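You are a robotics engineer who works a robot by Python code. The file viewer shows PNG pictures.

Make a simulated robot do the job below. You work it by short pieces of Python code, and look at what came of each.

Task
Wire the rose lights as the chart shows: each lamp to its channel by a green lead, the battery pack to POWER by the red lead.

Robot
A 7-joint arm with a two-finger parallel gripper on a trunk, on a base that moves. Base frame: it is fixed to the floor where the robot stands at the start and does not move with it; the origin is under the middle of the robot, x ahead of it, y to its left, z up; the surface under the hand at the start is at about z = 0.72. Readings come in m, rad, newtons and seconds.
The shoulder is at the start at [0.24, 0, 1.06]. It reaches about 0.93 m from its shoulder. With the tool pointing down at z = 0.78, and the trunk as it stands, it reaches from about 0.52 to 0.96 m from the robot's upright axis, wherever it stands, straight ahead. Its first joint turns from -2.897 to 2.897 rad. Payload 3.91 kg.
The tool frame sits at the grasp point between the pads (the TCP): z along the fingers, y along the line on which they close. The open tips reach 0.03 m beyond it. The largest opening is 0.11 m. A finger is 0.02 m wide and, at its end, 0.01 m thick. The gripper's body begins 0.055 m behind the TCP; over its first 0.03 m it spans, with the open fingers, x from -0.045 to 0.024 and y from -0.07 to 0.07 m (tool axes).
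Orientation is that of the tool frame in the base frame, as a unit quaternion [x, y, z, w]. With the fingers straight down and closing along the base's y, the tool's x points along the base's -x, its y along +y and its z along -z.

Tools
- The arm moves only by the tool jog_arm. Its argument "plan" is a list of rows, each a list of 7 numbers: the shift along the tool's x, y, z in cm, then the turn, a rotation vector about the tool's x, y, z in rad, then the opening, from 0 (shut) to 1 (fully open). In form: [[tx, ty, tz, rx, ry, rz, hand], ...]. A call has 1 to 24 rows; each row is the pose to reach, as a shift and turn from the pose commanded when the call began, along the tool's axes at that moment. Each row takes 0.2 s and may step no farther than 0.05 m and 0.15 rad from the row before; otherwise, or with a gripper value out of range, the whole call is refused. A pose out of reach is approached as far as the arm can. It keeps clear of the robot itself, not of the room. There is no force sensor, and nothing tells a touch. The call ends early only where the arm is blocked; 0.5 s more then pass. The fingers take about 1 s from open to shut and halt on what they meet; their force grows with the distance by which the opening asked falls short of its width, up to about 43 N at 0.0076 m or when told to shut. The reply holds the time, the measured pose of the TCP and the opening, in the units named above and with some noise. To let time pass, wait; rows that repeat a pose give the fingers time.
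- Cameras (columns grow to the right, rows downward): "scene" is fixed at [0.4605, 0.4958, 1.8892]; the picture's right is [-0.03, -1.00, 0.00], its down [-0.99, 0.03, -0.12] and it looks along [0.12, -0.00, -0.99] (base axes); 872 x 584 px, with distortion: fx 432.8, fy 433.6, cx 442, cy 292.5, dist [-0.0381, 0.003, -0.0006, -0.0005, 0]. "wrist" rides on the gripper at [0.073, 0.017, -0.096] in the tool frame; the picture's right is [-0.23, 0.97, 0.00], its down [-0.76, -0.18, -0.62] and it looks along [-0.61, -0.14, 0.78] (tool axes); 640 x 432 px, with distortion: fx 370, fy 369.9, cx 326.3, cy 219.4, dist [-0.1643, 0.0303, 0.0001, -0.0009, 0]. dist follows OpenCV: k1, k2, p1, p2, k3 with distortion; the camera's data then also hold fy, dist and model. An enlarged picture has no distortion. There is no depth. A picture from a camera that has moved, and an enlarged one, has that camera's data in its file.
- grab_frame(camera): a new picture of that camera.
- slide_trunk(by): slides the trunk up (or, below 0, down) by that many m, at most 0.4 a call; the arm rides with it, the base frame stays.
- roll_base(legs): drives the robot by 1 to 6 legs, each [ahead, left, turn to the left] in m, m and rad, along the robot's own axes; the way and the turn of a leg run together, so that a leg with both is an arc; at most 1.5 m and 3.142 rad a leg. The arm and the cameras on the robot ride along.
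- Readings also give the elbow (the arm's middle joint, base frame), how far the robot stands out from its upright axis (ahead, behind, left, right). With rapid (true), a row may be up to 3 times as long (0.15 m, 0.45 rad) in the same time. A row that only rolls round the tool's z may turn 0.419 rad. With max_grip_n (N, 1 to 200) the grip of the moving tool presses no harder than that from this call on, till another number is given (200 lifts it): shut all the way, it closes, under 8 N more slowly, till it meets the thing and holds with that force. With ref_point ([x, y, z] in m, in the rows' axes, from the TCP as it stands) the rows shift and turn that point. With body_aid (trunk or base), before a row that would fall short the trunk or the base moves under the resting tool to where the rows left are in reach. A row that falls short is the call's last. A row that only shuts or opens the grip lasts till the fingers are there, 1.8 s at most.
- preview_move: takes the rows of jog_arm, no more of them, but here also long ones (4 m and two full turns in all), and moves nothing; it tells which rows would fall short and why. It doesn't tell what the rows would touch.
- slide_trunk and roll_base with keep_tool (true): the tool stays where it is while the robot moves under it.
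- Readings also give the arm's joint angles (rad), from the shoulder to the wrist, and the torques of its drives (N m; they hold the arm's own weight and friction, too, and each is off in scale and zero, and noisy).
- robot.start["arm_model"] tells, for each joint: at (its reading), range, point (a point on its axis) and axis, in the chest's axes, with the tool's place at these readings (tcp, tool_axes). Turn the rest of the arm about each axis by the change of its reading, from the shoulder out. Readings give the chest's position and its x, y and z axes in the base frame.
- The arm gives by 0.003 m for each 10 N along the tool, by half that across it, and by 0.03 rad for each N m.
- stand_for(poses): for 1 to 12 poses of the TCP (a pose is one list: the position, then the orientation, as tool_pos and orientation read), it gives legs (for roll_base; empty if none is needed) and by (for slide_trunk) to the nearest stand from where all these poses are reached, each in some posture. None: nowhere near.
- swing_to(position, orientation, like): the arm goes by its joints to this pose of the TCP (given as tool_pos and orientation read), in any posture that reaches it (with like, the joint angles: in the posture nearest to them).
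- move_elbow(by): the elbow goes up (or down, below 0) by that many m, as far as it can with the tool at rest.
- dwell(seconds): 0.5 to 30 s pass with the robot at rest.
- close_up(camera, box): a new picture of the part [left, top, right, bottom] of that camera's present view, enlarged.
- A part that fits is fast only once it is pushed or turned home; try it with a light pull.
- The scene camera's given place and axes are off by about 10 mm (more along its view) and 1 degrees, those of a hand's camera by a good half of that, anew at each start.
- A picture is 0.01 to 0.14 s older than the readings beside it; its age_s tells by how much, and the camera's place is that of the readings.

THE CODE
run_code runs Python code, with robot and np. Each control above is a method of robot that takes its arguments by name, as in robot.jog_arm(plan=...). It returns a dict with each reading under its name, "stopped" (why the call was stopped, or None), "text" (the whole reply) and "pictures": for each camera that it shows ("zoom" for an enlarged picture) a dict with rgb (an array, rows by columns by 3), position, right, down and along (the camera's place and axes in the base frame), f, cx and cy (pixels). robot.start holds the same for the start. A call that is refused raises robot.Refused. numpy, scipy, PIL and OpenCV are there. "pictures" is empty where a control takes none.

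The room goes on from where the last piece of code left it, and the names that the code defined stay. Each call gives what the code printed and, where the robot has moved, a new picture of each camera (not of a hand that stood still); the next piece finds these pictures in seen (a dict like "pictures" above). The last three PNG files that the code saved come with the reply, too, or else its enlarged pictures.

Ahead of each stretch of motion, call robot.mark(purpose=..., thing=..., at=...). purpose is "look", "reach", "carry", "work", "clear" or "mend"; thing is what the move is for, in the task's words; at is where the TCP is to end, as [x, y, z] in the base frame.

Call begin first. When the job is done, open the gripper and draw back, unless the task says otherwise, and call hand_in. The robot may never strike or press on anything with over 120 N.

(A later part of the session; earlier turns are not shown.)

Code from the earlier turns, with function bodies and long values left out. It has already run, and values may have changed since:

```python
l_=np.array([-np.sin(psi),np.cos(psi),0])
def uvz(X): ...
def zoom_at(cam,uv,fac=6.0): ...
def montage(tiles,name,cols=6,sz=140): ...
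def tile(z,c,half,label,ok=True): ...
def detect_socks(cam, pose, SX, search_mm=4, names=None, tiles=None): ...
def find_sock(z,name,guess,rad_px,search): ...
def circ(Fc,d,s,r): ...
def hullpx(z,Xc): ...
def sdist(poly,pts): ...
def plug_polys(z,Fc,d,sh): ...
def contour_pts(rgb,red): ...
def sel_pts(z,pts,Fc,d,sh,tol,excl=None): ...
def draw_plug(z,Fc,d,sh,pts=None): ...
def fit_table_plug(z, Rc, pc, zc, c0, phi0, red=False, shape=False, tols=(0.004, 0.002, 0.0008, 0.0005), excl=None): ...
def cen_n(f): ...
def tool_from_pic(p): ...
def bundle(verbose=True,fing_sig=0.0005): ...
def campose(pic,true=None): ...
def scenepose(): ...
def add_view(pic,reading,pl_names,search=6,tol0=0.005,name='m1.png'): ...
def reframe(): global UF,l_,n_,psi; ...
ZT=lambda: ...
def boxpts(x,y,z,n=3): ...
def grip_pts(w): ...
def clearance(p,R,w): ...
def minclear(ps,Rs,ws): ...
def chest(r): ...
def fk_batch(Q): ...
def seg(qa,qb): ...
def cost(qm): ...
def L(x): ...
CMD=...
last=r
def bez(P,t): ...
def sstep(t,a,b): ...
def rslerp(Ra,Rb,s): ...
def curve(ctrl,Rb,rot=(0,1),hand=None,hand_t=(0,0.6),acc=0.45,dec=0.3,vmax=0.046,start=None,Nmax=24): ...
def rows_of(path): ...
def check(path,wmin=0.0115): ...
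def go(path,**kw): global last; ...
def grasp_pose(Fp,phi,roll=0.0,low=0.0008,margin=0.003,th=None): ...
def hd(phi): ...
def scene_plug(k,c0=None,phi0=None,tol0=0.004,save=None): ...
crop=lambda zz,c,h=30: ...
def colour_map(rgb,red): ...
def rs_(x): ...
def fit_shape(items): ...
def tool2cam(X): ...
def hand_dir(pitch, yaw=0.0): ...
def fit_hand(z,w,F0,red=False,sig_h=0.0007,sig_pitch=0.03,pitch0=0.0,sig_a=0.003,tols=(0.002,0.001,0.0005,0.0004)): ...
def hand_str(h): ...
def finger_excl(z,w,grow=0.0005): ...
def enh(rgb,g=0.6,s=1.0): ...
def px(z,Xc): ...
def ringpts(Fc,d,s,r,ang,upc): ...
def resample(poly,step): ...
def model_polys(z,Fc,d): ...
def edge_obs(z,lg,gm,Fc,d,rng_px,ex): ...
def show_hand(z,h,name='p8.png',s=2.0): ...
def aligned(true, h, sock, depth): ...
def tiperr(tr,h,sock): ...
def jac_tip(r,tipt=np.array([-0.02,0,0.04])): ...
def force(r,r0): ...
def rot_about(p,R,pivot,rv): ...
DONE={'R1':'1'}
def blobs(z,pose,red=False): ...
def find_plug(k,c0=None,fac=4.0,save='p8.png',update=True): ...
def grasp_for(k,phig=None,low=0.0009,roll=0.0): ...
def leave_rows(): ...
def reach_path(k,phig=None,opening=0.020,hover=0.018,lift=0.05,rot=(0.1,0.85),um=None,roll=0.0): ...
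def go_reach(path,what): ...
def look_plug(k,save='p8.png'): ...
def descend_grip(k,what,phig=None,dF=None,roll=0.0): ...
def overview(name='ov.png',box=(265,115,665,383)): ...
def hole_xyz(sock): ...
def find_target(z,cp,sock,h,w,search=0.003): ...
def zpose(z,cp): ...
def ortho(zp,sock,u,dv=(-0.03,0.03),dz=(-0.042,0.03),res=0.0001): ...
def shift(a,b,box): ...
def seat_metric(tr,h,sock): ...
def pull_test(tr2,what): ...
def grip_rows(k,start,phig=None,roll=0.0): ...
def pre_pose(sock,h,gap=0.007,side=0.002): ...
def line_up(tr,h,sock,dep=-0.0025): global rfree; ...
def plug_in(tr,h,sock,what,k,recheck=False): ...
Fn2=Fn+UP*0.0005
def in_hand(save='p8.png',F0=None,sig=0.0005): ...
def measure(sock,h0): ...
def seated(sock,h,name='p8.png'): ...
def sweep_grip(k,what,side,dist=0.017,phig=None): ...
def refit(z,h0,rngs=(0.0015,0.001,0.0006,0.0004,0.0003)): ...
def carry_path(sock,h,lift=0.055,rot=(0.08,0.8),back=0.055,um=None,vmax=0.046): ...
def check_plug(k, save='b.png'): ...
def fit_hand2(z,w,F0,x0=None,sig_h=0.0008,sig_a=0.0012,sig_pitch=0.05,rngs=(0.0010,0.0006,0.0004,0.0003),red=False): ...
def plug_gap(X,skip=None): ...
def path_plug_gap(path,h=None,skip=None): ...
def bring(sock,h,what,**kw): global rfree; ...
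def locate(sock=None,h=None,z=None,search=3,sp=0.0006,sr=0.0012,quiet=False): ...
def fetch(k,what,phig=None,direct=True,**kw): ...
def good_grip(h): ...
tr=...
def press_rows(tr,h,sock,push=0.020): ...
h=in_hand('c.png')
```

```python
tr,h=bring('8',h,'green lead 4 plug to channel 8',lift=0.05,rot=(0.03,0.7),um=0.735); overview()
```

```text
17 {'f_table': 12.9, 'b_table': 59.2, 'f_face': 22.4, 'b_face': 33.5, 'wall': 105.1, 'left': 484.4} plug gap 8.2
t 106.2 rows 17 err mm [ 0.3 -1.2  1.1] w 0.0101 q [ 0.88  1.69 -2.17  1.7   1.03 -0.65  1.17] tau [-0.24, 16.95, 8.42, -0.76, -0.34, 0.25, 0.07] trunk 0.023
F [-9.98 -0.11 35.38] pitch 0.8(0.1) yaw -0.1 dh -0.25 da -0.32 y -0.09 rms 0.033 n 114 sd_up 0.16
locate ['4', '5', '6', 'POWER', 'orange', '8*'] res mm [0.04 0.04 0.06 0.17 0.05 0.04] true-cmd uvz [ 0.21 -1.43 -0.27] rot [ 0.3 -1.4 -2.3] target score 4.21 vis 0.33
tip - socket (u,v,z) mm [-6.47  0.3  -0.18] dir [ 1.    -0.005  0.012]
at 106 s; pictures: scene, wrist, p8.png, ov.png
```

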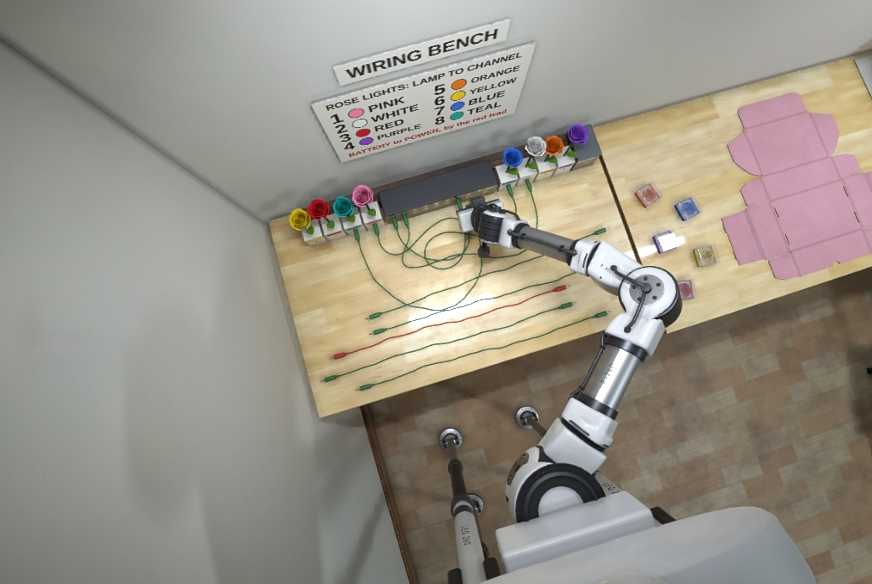

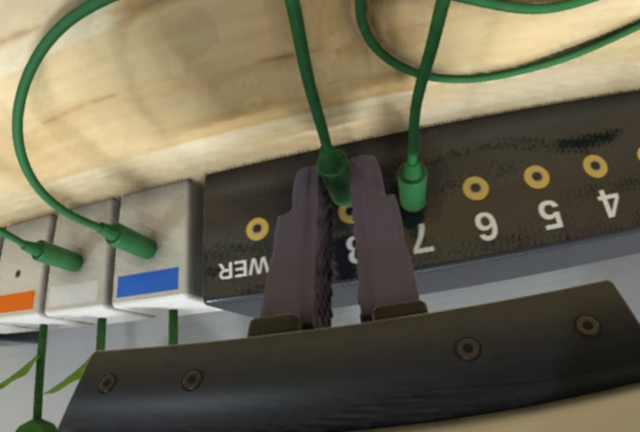

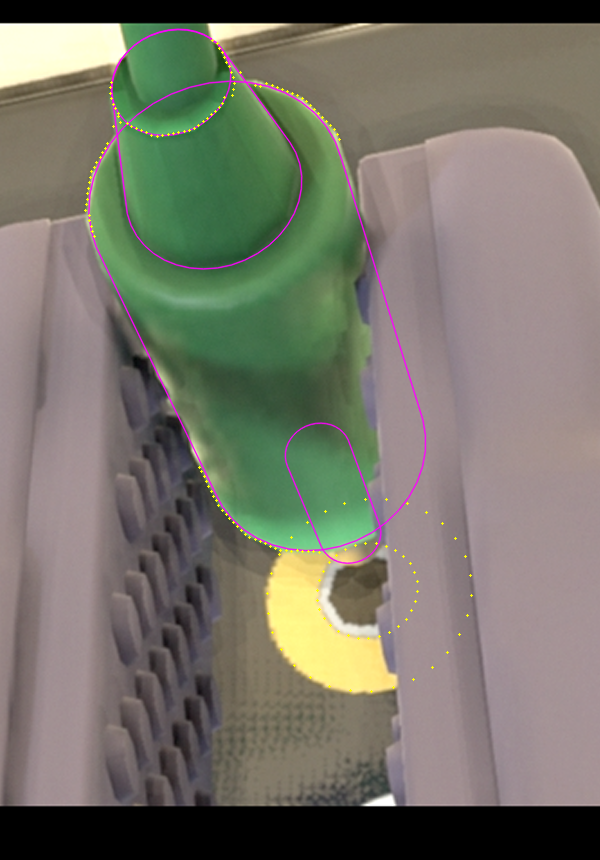

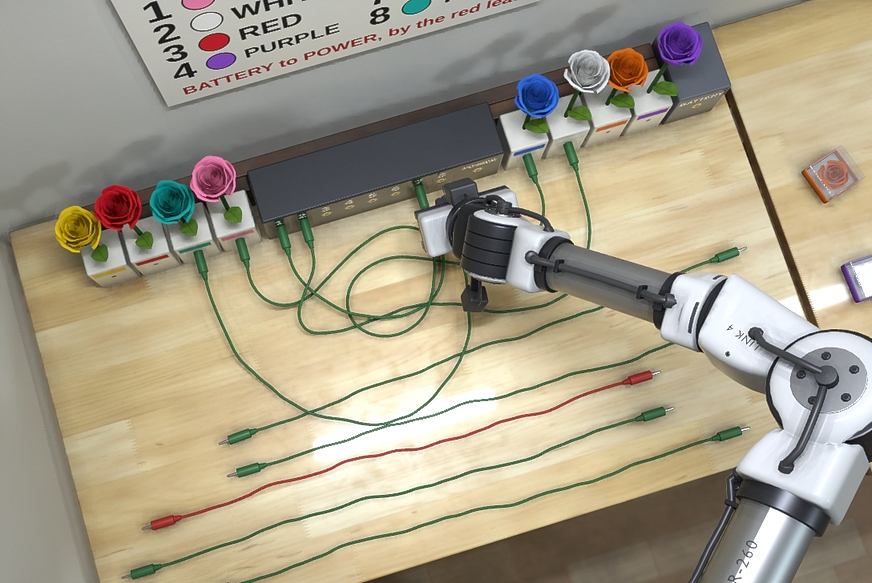

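```python
ok,tr3,h3=plug_in(tr,h,'8','green lead 4 plug into channel 8','R4')
find_plug('L5',save=None); find_plug('R5',save='b.png'); overview()
```

```text
t 108.1 rows 8 err mm [-5.3 -2.8 -0.1] w 0.01 q [ 0.84  1.68 -2.17  1.61  1.13 -0.64  1.08] tau [-2.22, 19.72, 11.9, -4.49, -1.44, 1.79, 0.05] trunk 0.023
locate ['4', '5', '6', 'POWER'] res mm [0.07 0.02 0.08 0.06] true-cmd uvz [-5.13 -0.88 -0.52] rot [-1.3 14.5 -6.9] 
tip [14.1  -0.    0.35] pitch in hand 2.4 SEAT 0.72 force [13.1  1.1 -1.1]
t 108.8 rows 2 err mm [ 1.6  0.2 -0.1] w 0.0101 q [ 0.83  1.67 -2.17  1.61  1.11 -0.64  1.1 ] tau [-0.56, 15.91, 6.88, 0.52, 0.2, 0.09, 0.07] trunk 0.023
locate ['4', '5', '6', 'POWER'] res mm [0.04 0.   0.06 0.05] true-cmd uvz [ 2.34  0.01 -0.65] rot [-1.1 -6.4  0.6] 
tip [14.1  -0.07  0.5 ] pitch in hand 2.5 SEAT 0.85 force [-3.4  0.6 -0.8]
HOLDS 0.72 0.85
L5 uv [0.7141 0.498 ] heading 93.5 rms 0.147 moved mm 0.4
R5 uv [ 0.7576 -0.1638] heading -87.0 rms 0.197 moved mm 0.4
at 109 s; pictures: scene, wrist, a.png, b.png, ov.png
```

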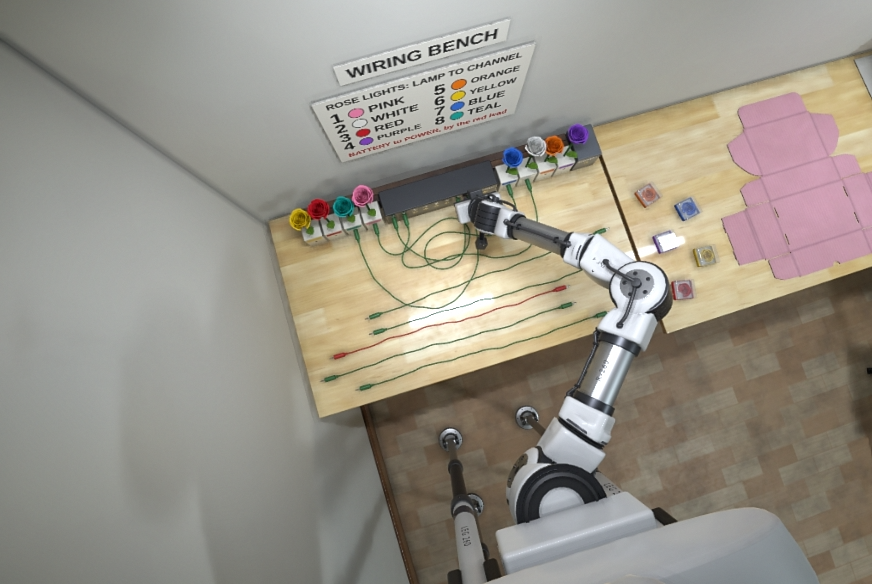

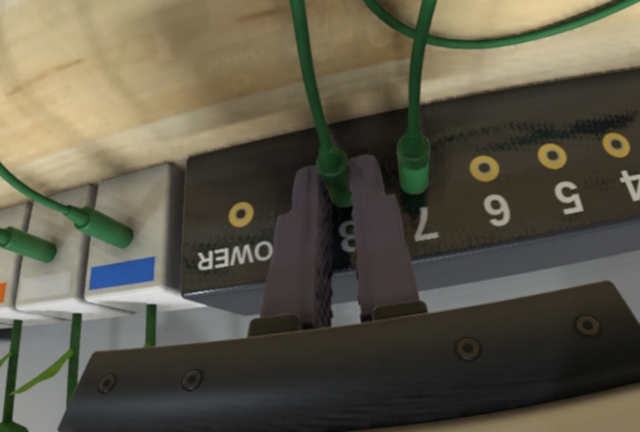

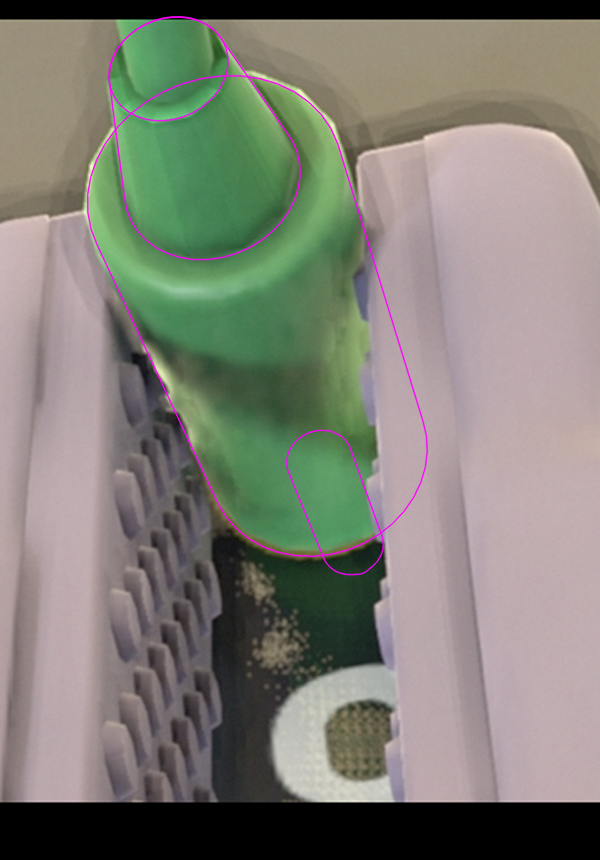

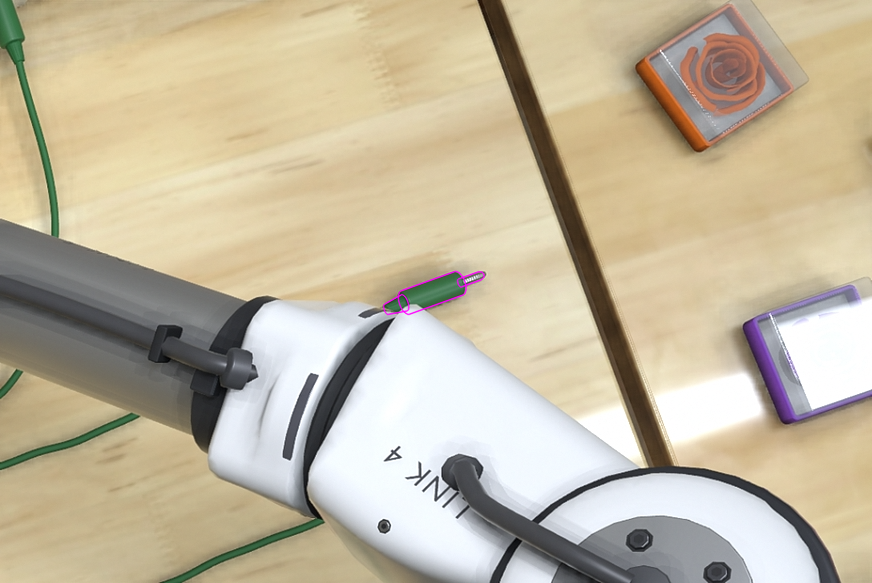

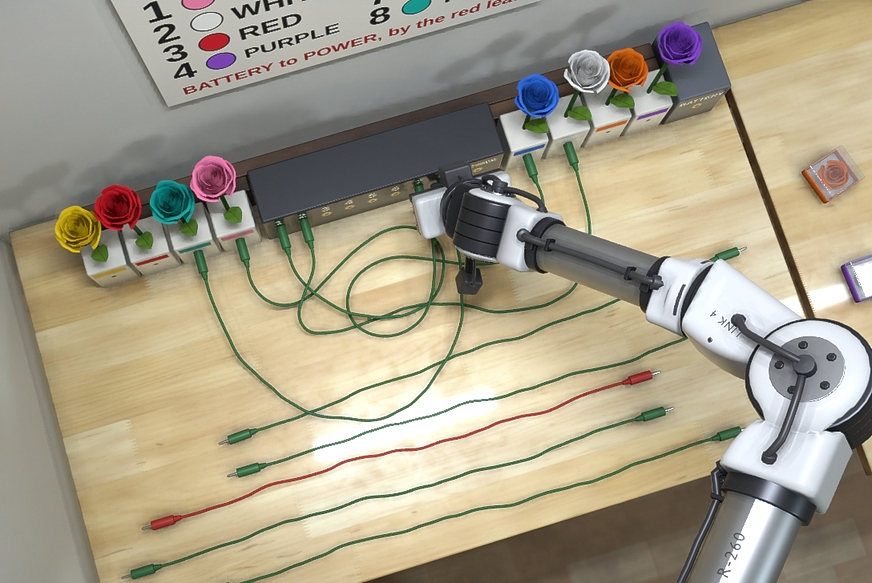

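```python
fetch('L5','green lead 5, left plug',rot=(0.1,0.85)); h=in_hand('c.png')
path=carry_path('4',h,lift=0.06,rot=(0.03,0.6),um=0.64,back=0.07); print(len(path),uvz([x[0] for x in path]).round(3).tolist()); print(robot.preview_move(plan=rows_of(path[:24]))['text'])
```

```text
22 {'f_table': 0.9, 'b_table': 47.2, 'f_face': 15.5, 'b_face': 25.2, 'wall': 98.2, 'left': 194.8} plug gap 5.2
t 109.5 rows 1 err mm [-0.3  0.2 -0.8] w 0.0201 q [ 0.84  1.68 -2.18  1.61  1.12 -0.64  1.09] tau [-0.47, 18.71, 8.05, -1.61, -0.22, 0.2, 0.01] trunk 0.023
t 114.4 rows 21 err mm [-0.5 -0.4 -1.4] w 0.0104 q [ 0.52  1.58 -2.16  1.89  1.62 -0.51 -0.42] tau [-0.23, 14.99, 7.93, 1.1, 0.08, 0.47, 0.1] trunk 0.023
F [-10.55  -0.05  35.34] pitch 0.3(0.2) yaw -0.0 dh 0.20 da 0.15 y -0.04 rms 0.034 n 122 sd_up 0.18
20 [[0.713, 0.485, 0.764], [0.708, 0.482, 0.776], [0.703, 0.476, 0.785], [0.698, 0.47, 0.792], [0.695, 0.462, 0.798], [0.692, 0.453, 0.802], [0.691, 0.443, 0.806], [0.691, 0.432, 0.809], [0.693, 0.419, 0.811], [0.697, 0.405, 0.813], [0.703, 0.39, 0.814], [0.715, 0.371, 0.814], [0.737, 0.346, 0.811], [0.772, 0.319, 0.806], [0.811, 0.301, 0.798], [0.848, 0.29, 0.791], [0.874, 0.286, 0.787], [0.887, 0.286, 0.784], [0.896, 0.286, 0.784], [0.901, 0.286, 0.784]]
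every row is in reach
at 114 s; pictures: scene, wrist, c.png
```

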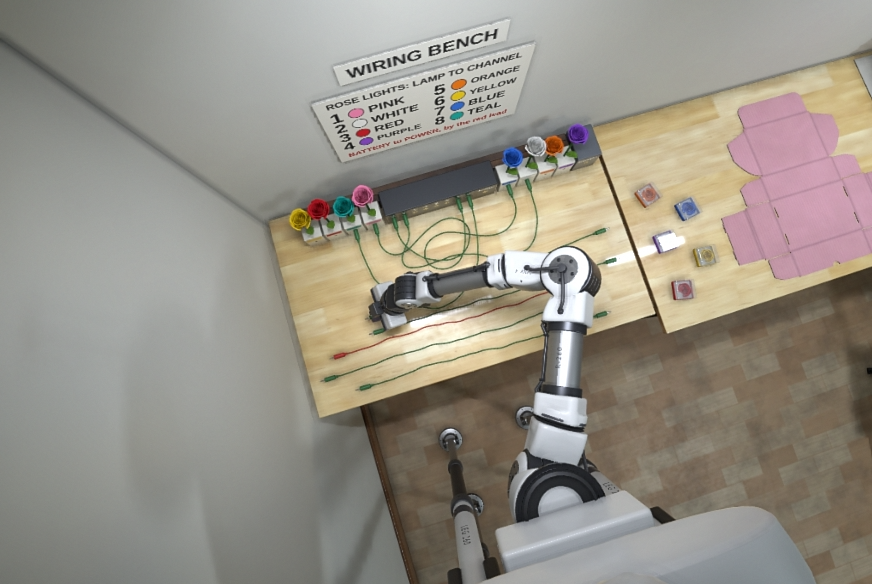

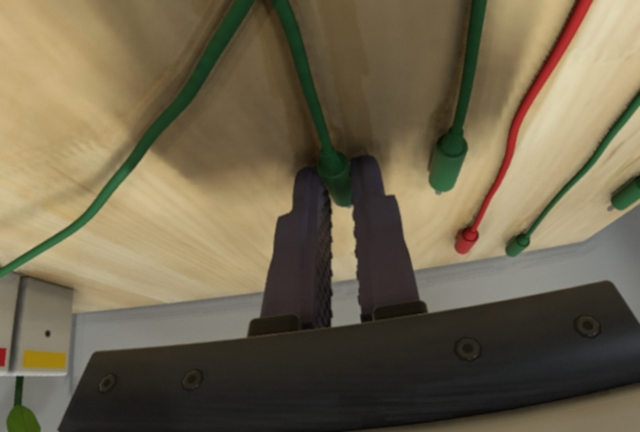

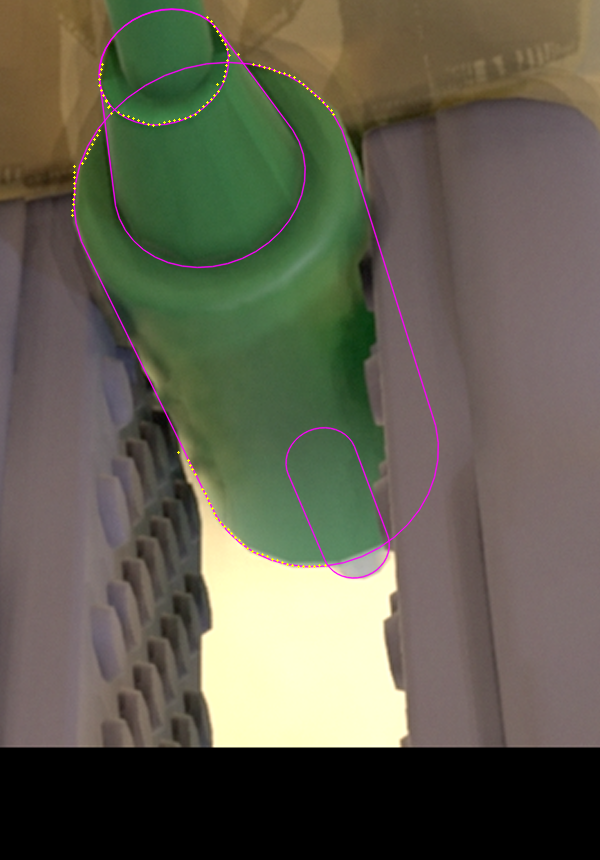

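```python
tr,h=bring('4',h,'green lead 5 plug to channel 4',lift=0.065,rot=(0.03,0.58),um=0.60,back=0.07); overview()
```

```text
20 {'f_table': 14.3, 'b_table': 60.6, 'f_face': 23.2, 'b_face': 34.0, 'wall': 105.9, 'left': 196.3} plug gap 37.8
t 118.8 rows 20 err mm [ 0.1 -0.6 -0.4] w 0.0103 q [ 0.81  1.36 -1.86  1.73  0.82 -1.06  1.14] tau [-0.09, 16.36, 9.17, 1.99, -0.54, 0.1, 0.12] trunk 0.023
F [-10.38  -0.13  35.43] pitch 0.3(0.2) yaw -0.1 dh 0.05 da 0.05 y -0.09 rms 0.044 n 111 sd_up 0.16
locate ['3', '6', 'POWER', '4*'] res mm [0.05 0.03 0.05 0.1 ] true-cmd uvz [ 0.49 -0.79 -0.83] rot [ 0.4 -0.3  0.9] target score 4.28 vis 0.41
tip - socket (u,v,z) mm [-6.6   1.16 -0.99] dir [ 1.    -0.001 -0.001]
at 119 s; pictures: scene, wrist, p8.png, ov.png
```

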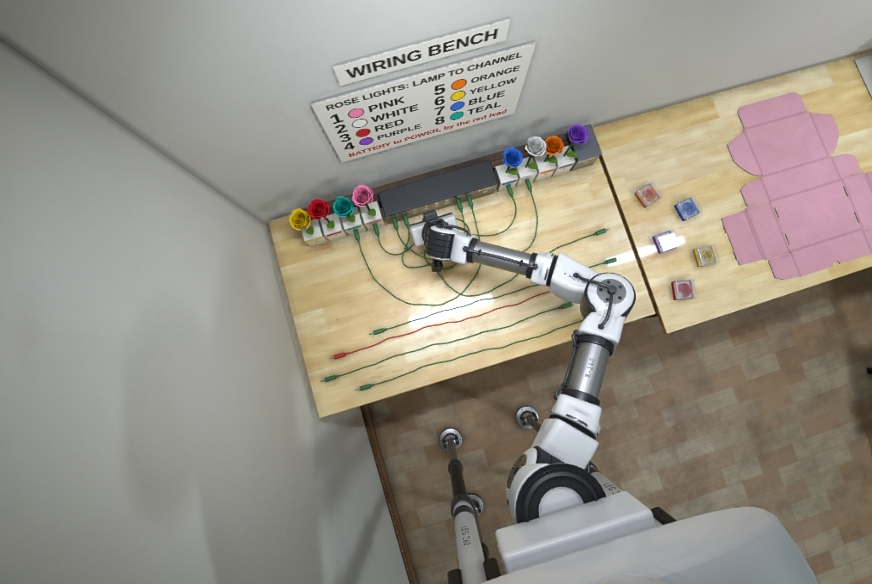

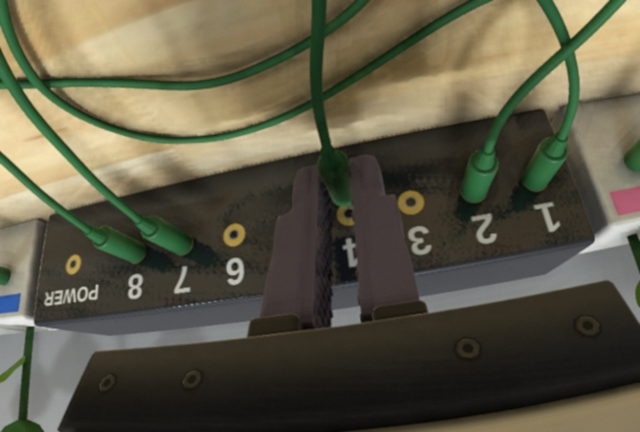

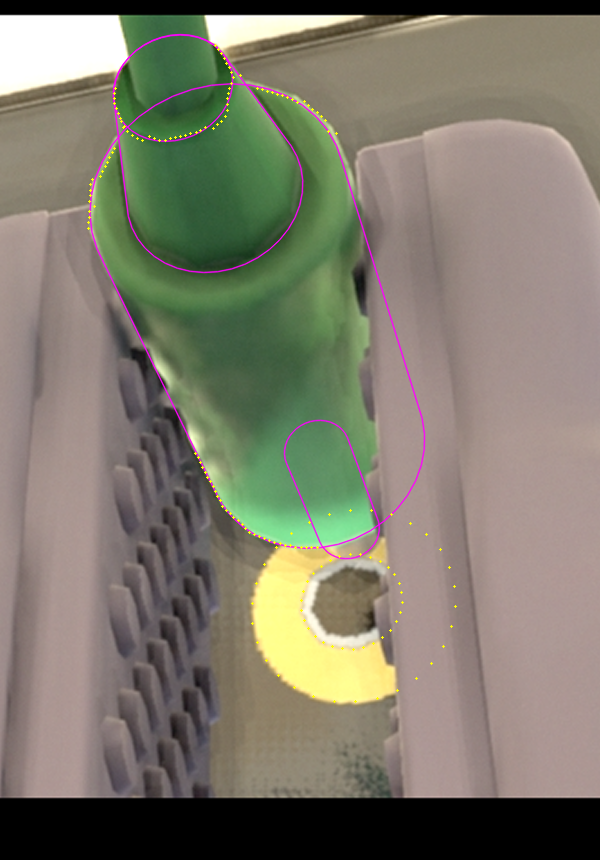

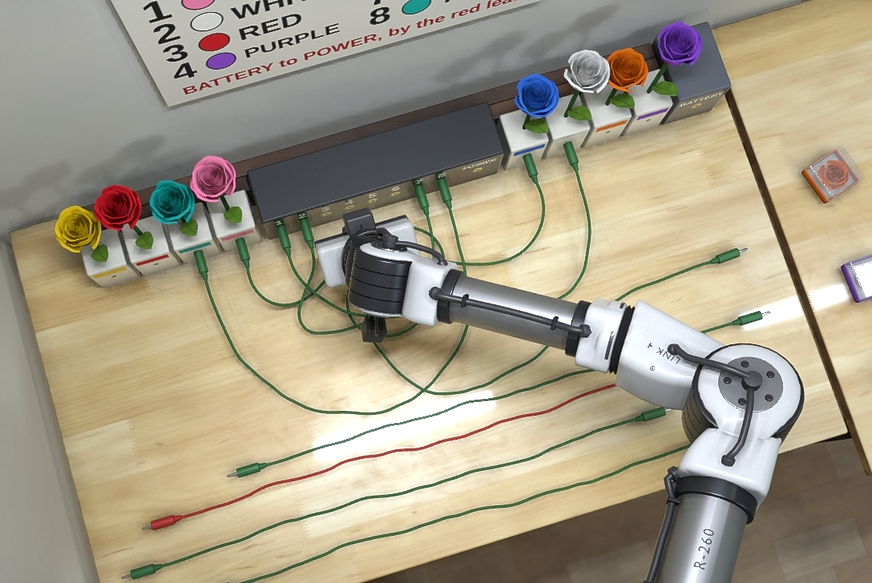

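```python
ok,tr3,h3=plug_in(tr,h,'4','green lead 5 plug into channel 4','L5')
find_plug('R5',save='b.png'); overview()
```

```text
t 120.6 rows 8 err mm [-5.8 -1.5  0. ] w 0.0103 q [ 0.77  1.37 -1.85  1.65  0.87 -1.04  1.1 ] tau [-0.98, 19.9, 13.27, -1.72, -2.54, 1.97, 0.04] trunk 0.023
locate ['3', '6', 'POWER'] res mm [0.04 0.04 0.04] true-cmd uvz [-5.47 -0.67 -0.51] rot [ 1.2 18.1 -3.3] 
tip [13.33  0.01  0.57] pitch in hand 1.5 SEAT 0.68 force [15.9  2.  -1.2]
t 121.3 rows 2 err mm [ 1.6  1.2 -0. ] w 0.0104 q [ 0.77  1.37 -1.85  1.66  0.87 -1.04  1.1 ] tau [0.52, 15.46, 7.89, 2.75, 0.22, -0.35, 0.13] trunk 0.023
locate ['3', '6', 'POWER'] res mm [0.01 0.04 0.04] true-cmd uvz [ 2.35 -0.1  -0.65] rot [ 0.3 -4.7  1.7] 
tip [13.3  -0.03  0.57] pitch in hand 1.4 SEAT 0.58 force [-4.5 -0.7  0.1]
HOLDS 0.68 0.58
R5 uv [ 0.7567 -0.164 ] heading -86.6 rms 0.204 moved mm 1.0
at 121 s; pictures: scene, wrist, a.png, b.png, ov.png
```

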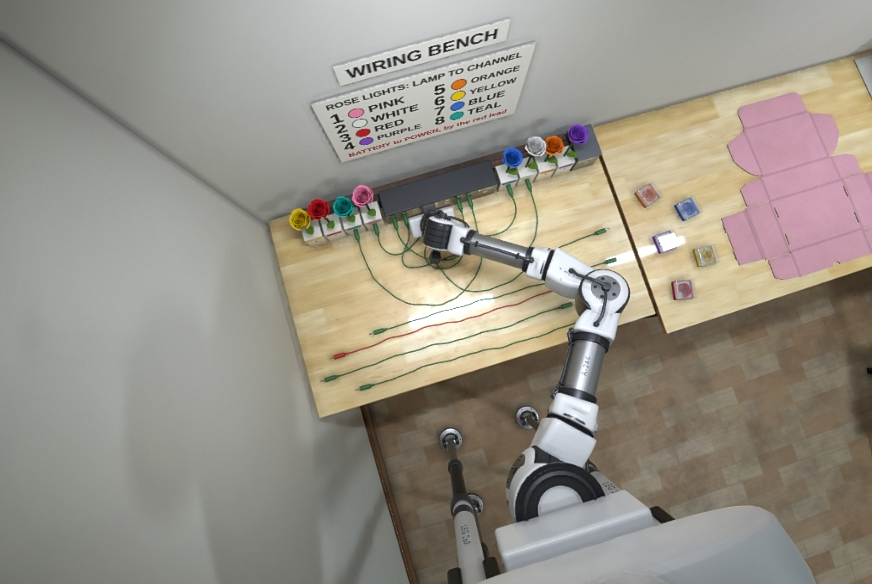

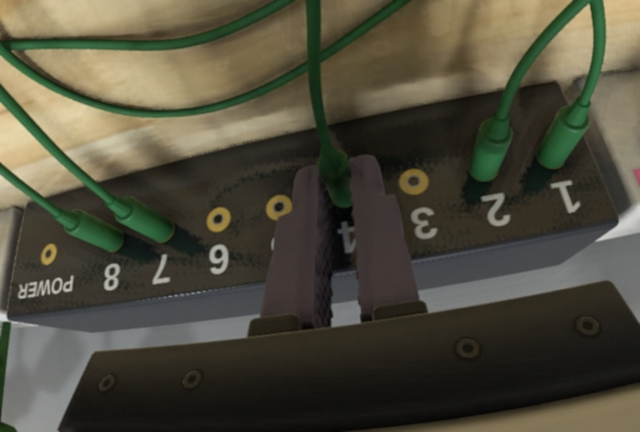

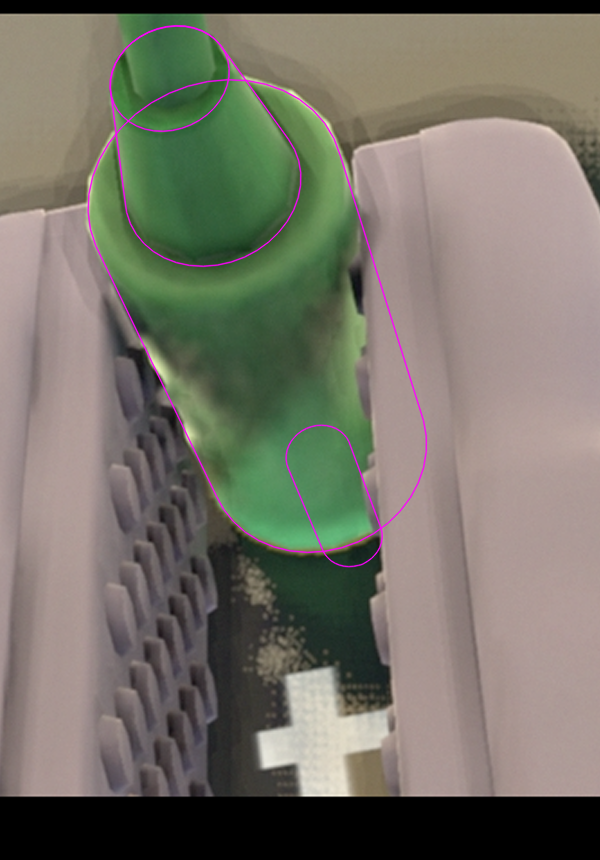

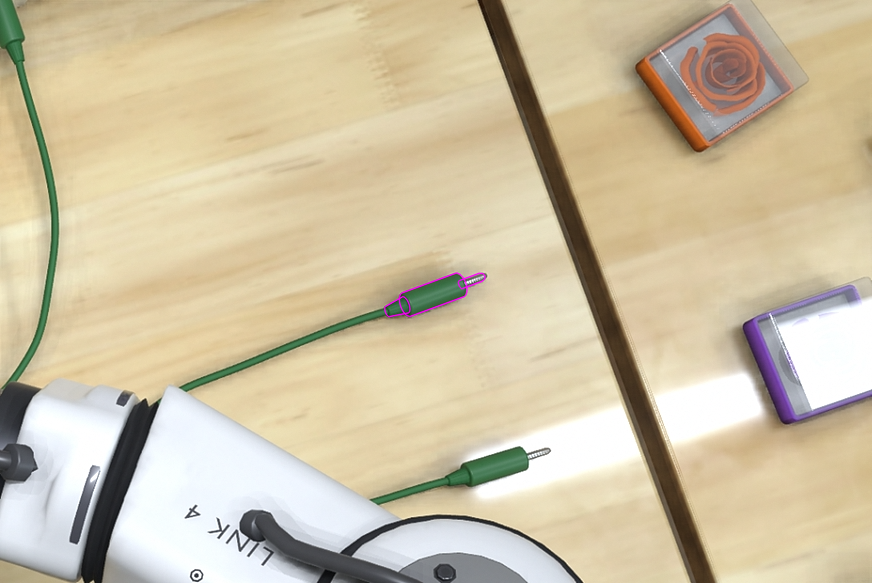

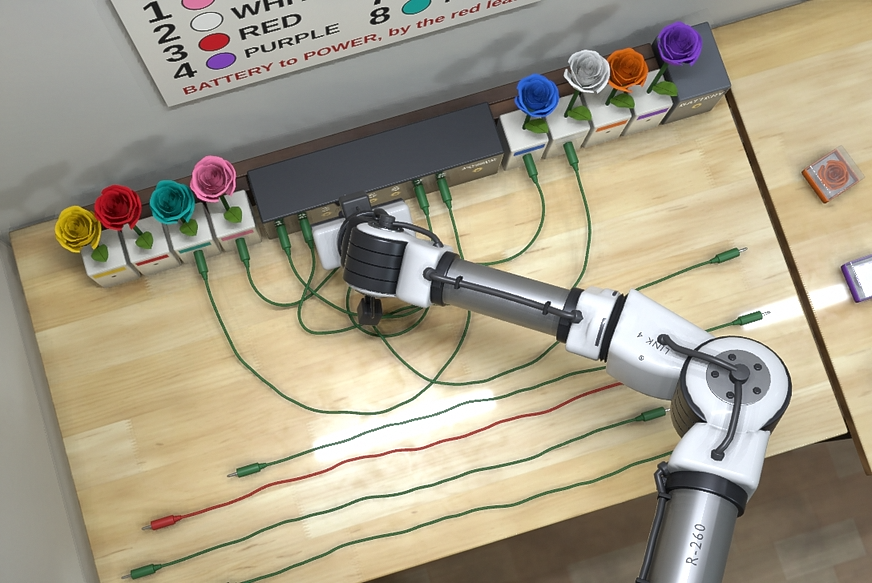

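```python
fetch('R5','green lead 5, right plug',rot=(0.1,0.85)); h=in_hand('c.png')
if good_grip(h): tr,h=bring('purple',h,'green lead 5 plug to the purple lamp',lift=0.035,rot=(0.05,0.85),um=0.77)
```

```text
21 {'f_table': 0.9, 'b_table': 47.2, 'f_face': 16.8, 'b_face': 27.1, 'wall': 99.5, 'left': 366.3} plug gap 35.1
t 122.1 rows 1 err mm [ 0.2 -1.6 -0.3] w 0.0203 q [ 0.78  1.37 -1.85  1.66  0.87 -1.04  1.1 ] tau [-0.36, 16.92, 9.34, 1.5, -0.32, 0.13, 0.05] trunk 0.023
t 126.9 rows 20 err mm [-0.2  1.7  0.2] w 0.0103 q [ 1.37  1.3  -1.85  1.5   0.78 -1.38  1.82] tau [0.57, 15.95, 7.49, 1.38, -0.31, -0.28, 0.08] trunk 0.023
F [-10.55   0.    34.99] pitch 2.2(0.2) yaw 0.3 dh -0.08 da -0.01 y -0.08 rms 0.061 n 123 sd_up 0.19
16 {'f_table': 12.2, 'b_table': 58.6, 'f_face': 23.4, 'b_face': 31.2, 'wall': 106.1, 'left': 690.2} plug gap 85.4
t 130.6 rows 16 err mm [-0.2  0.3 -0. ] w 0.0103 q [ 1.21  1.39 -1.81  1.17  1.51 -0.8  -0.02] tau [-0.01, 20.01, 8.39, 0.6, -0.08, 0.59, 0.12] trunk 0.023
F [-10.52  -0.12  35.51] pitch 0.3(0.1) yaw -0.5 dh 0.05 da 0.20 y 0.03 rms 0.036 n 112 sd_up 0.17
locate ['orange', 'battery', 'purple*'] res mm [0.03 0.04 0.07] true-cmd uvz [ 0.47  0.51 -0.74] rot [ 4.   3.  -6.5] target score 3.42 vis 0.65
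tip - socket (u,v,z) mm [-6.41  2.08 -1.78] dir [ 0.999 -0.019 -0.036]
at 131 s; pictures: scene, wrist, c.png, p8.png
```

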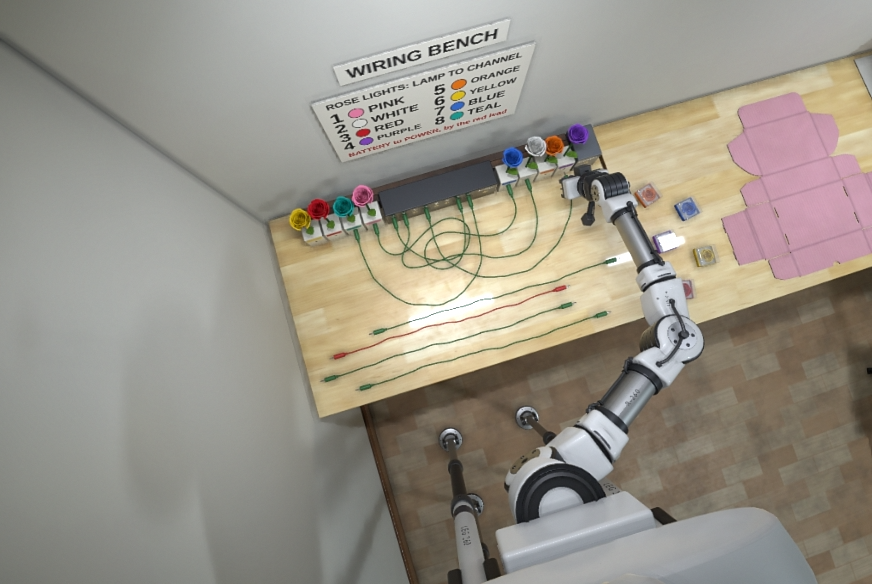

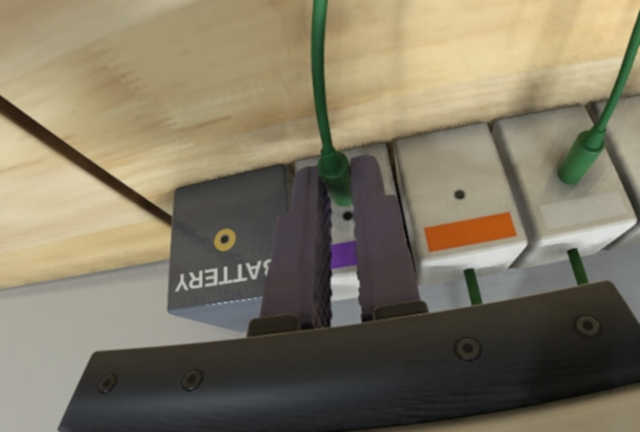

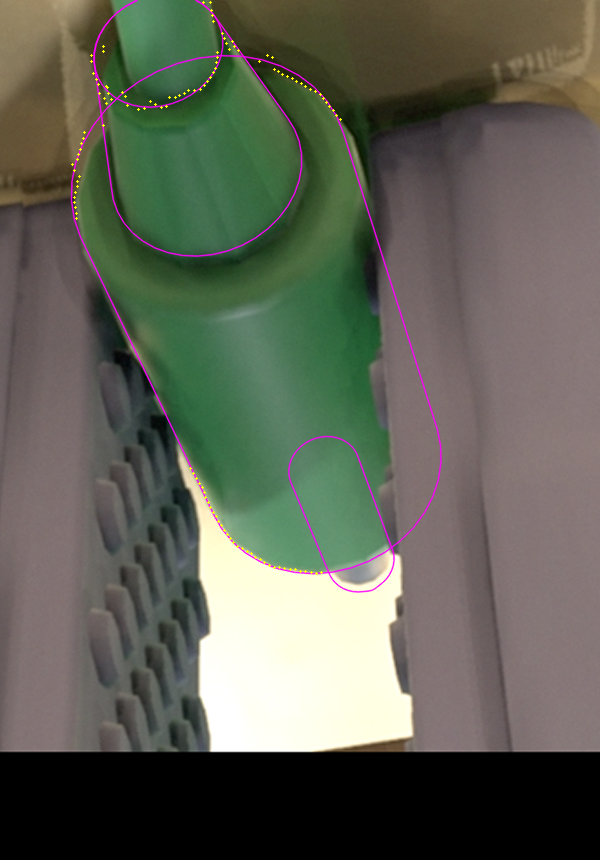

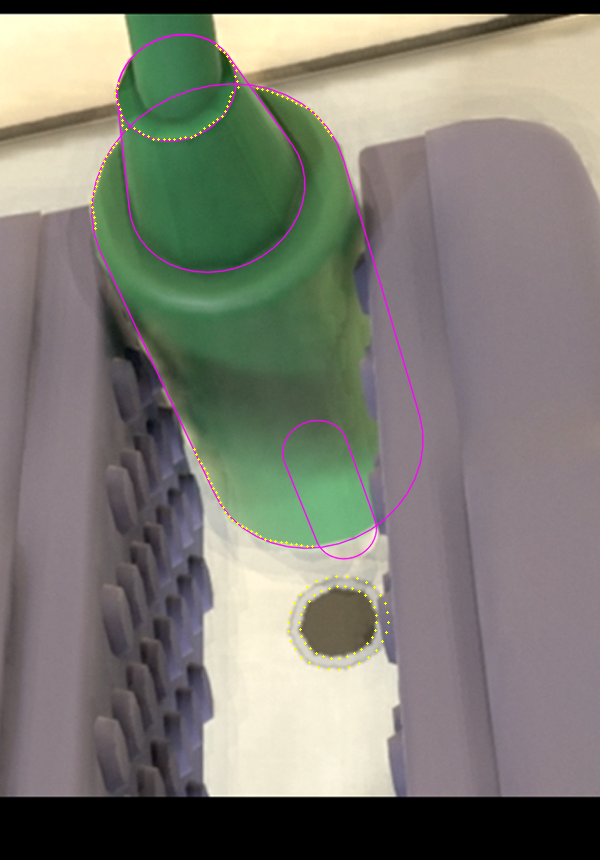

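```python
def in_hand(save='p8.png',F0=None,sig=0.0005,rngs=(0.0008,0.0006,0.0004,0.0003)):
    F0=Fn2 if F0 is None else F0
    z=zoom_at('wrist',[338,184],5.0); h=fit_hand2(z,last['width'],F0,sig_a=sig,sig_h=sig,sig_pitch=0.01,rngs=rngs); h['F0']=F0; h['sig']=sig; print(hand_str(h)); show_hand(z,h,save,s=1.8); return h
ok,tr3,h3=plug_in(tr,h,'purple','green lead 5 plug into the purple lamp','R5',recheck=True)
find_plug('L6',save=None); find_plug('R6',save='b.png'); overview()
```

```text
t 131.3 rows 2 err mm [ 0.6  0.6 -0.7] w 0.0103 q [ 1.22  1.38 -1.8   1.17  1.51 -0.77 -0.07] tau [-0.15, 19.89, 8.8, 0.32, 0.0, 0.45, 0.02] trunk 0.023
F [-10.48  -0.11  35.52] pitch 0.2(0.1) yaw -0.4 dh 0.04 da 0.18 y 0.03 rms 0.031 n 111 sd_up 0.16
locate ['orange', 'battery'] res mm [0.05 0.04] true-cmd uvz [ 0.27 -0.58 -0.17] rot [1.9 3.9 0.6] target score 1.65 vis 0.27
tip - socket (u,v,z) mm [-2.75 -0.86  0.5 ] dir [ 1.     0.007 -0.002]
t 132.9 rows 7 err mm [-5.9 -1.   0. ] w 0.0103 q [ 1.16  1.36 -1.77  1.08  1.52 -0.78 -0.1 ] tau [-4.58, 22.48, 12.11, 0.46, -0.14, 3.57, 0.03] trunk 0.023
locate ['orange', 'battery'] res mm [0.06 0.06] true-cmd uvz [-5.18 -0.72  0.04] rot [ 2.3 19.8  2. ] 
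tip [14.13 -0.25  0.12] pitch in hand 0.7 SEAT 0.33 force [16.  -2.3 -1.4]
t 133.6 rows 2 err mm [ 1.1  1.9 -0.7] w 0.0103 q [ 1.17  1.36 -1.77  1.1   1.52 -0.78 -0.09] tau [1.74, 19.54, 7.14, 0.29, -0.11, -0.3, 0.07] trunk 0.023
locate ['orange', 'battery'] res mm [0.01 0.01] true-cmd uvz [ 2.34  0.12 -0.67] rot [-0.  -5.5 -2.4] 
tip [14.12 -0.22  0.2 ] pitch in hand 0.7 SEAT 0.33 force [-4.1 -0.3 -0.1]
HOLDS 0.33 0.33
L6 uv [0.6708 0.4988] heading 89.7 rms 0.17 moved mm 0.4
R6 uv [ 0.6714 -0.1643] heading -89.8 rms 0.319 moved mm 0.3
at 134 s; pictures: scene, wrist, a.png, b.png, ov.png
```

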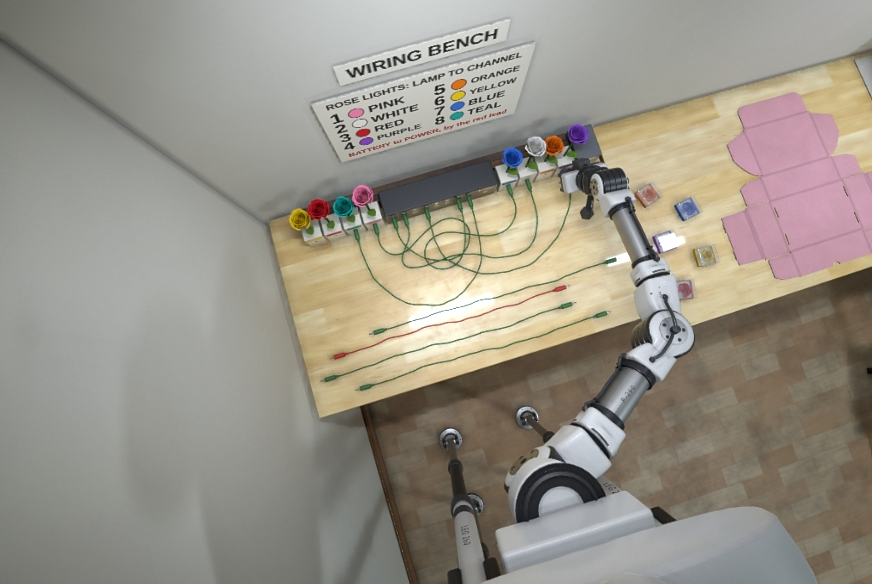

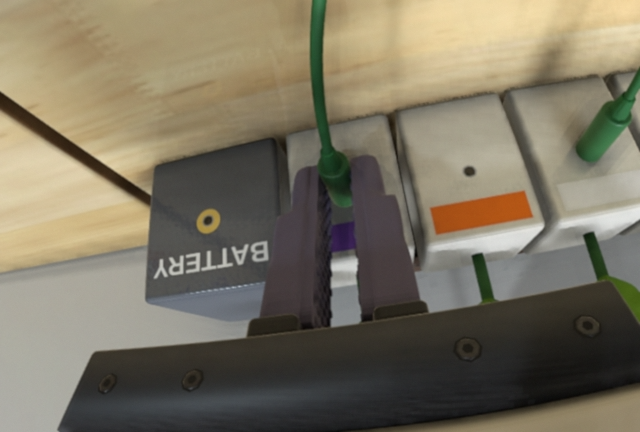

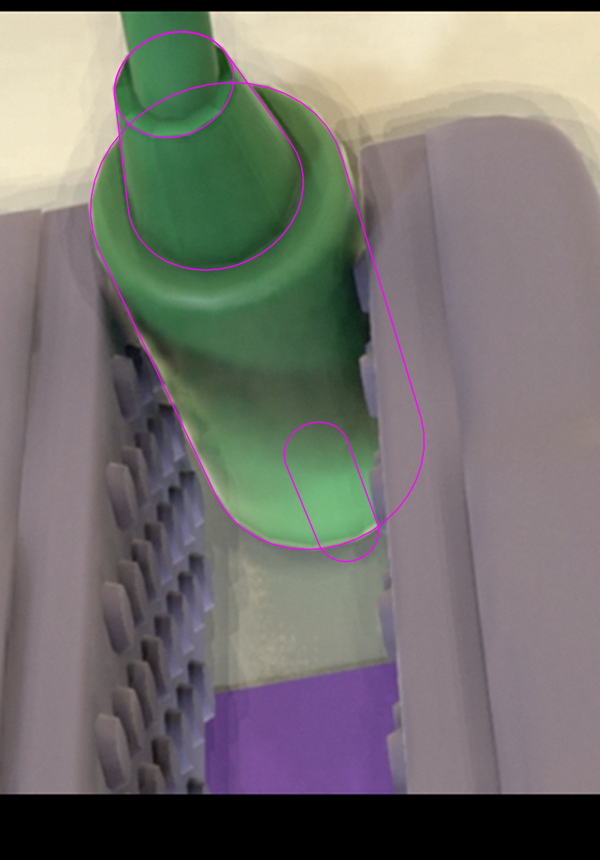

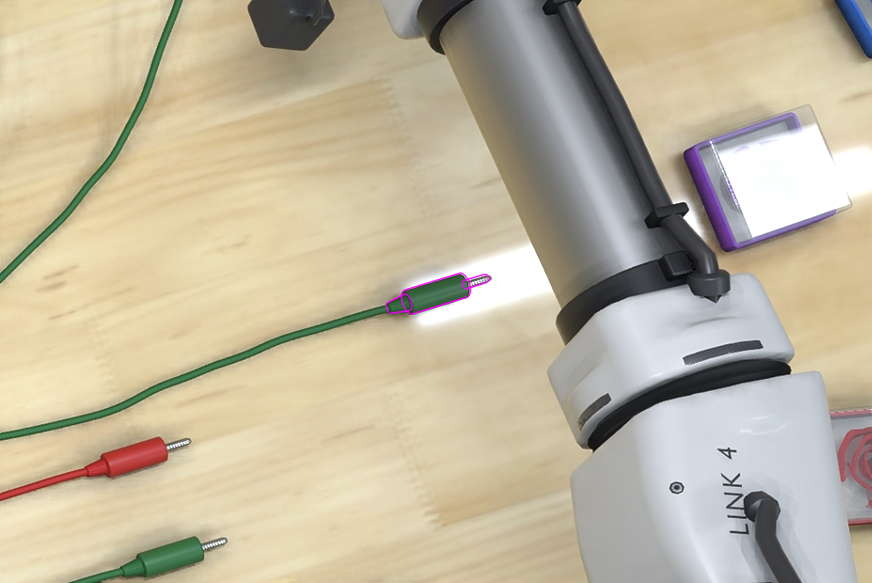

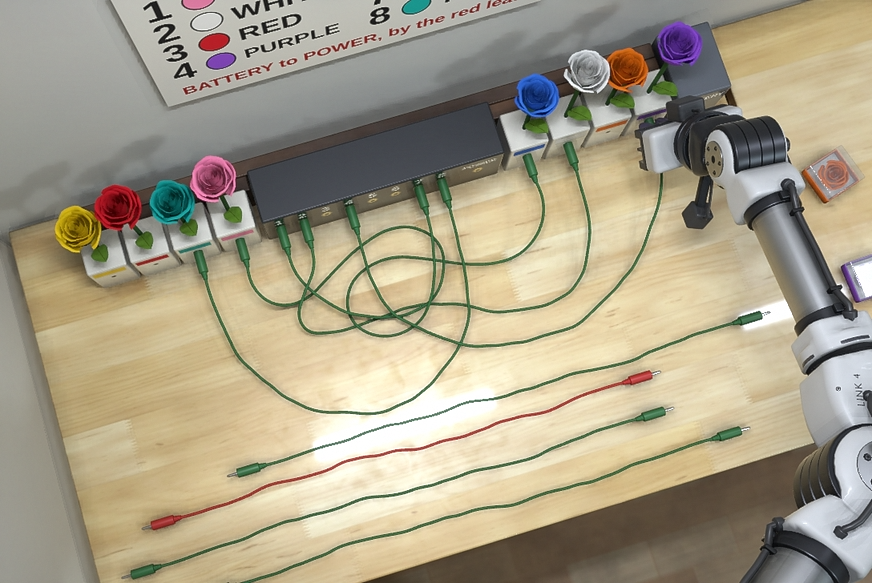

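```python
fetch('R6','green lead 6, right plug',rot=(0.1,0.9),um=0.78); h=in_hand('c.png')
if good_grip(h): tr,h=bring('orange',h,'green lead 6 plug to the orange lamp',lift=0.055,rot=(0.05,0.8),um=0.70); overview()
```

```text
21 {'f_table': 0.9, 'b_table': 47.2, 'f_face': 16.8, 'b_face': 27.4, 'wall': 99.5, 'left': 687.9} plug gap 82.0
t 134.3 rows 1 err mm [-0.2  0.7  0.5] w 0.0206 q [ 1.17  1.36 -1.77  1.1   1.52 -0.78 -0.09] tau [-0.66, 20.86, 8.15, 0.41, 0.13, 0.46, 0.03] trunk 0.023
t 138.9 rows 20 err mm [-0.3 -0.6  0.8] w 0.0104 q [ 1.58  1.36 -1.95  1.74  0.77 -1.4   1.93] tau [-0.19, 16.31, 8.73, 1.69, -0.54, -0.26, 0.06] trunk 0.023
F [-9.63 -0.17 35.25] pitch 0.5(0.2) yaw -0.6 dh -0.24 da -0.70 y 0.03 rms 0.039 n 125 sd_up 0.19
17 {'f_table': 16.3, 'b_table': 62.6, 'f_face': 22.7, 'b_face': 33.1, 'wall': 105.4, 'left': 679.8} plug gap 31.7
t 142.8 rows 17 err mm [0.6 0.5 0.8] w 0.0104 q [ 1.19  1.49 -1.96  1.34  1.48 -0.67  0.2 ] tau [0.27, 19.58, 8.53, 0.06, -0.16, 0.6, 0.09] trunk 0.023
F [-9.83 -0.39 35.79] pitch 1.0(0.2) yaw -0.9 dh -0.76 da -0.24 y -0.11 rms 0.040 n 114 sd_up 0.17
locate ['battery', 'orange*'] res mm [0.07 0.06] true-cmd uvz [ 0.29 -0.3  -0.73] rot [ 2.7  5.1 -3.9] target score 3.49 vis 0.54
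tip - socket (u,v,z) mm [-6.4   1.33 -1.19] dir [ 1.    -0.008  0.003]
at 143 s; pictures: scene, wrist, c.png, p8.png, ov.png
```

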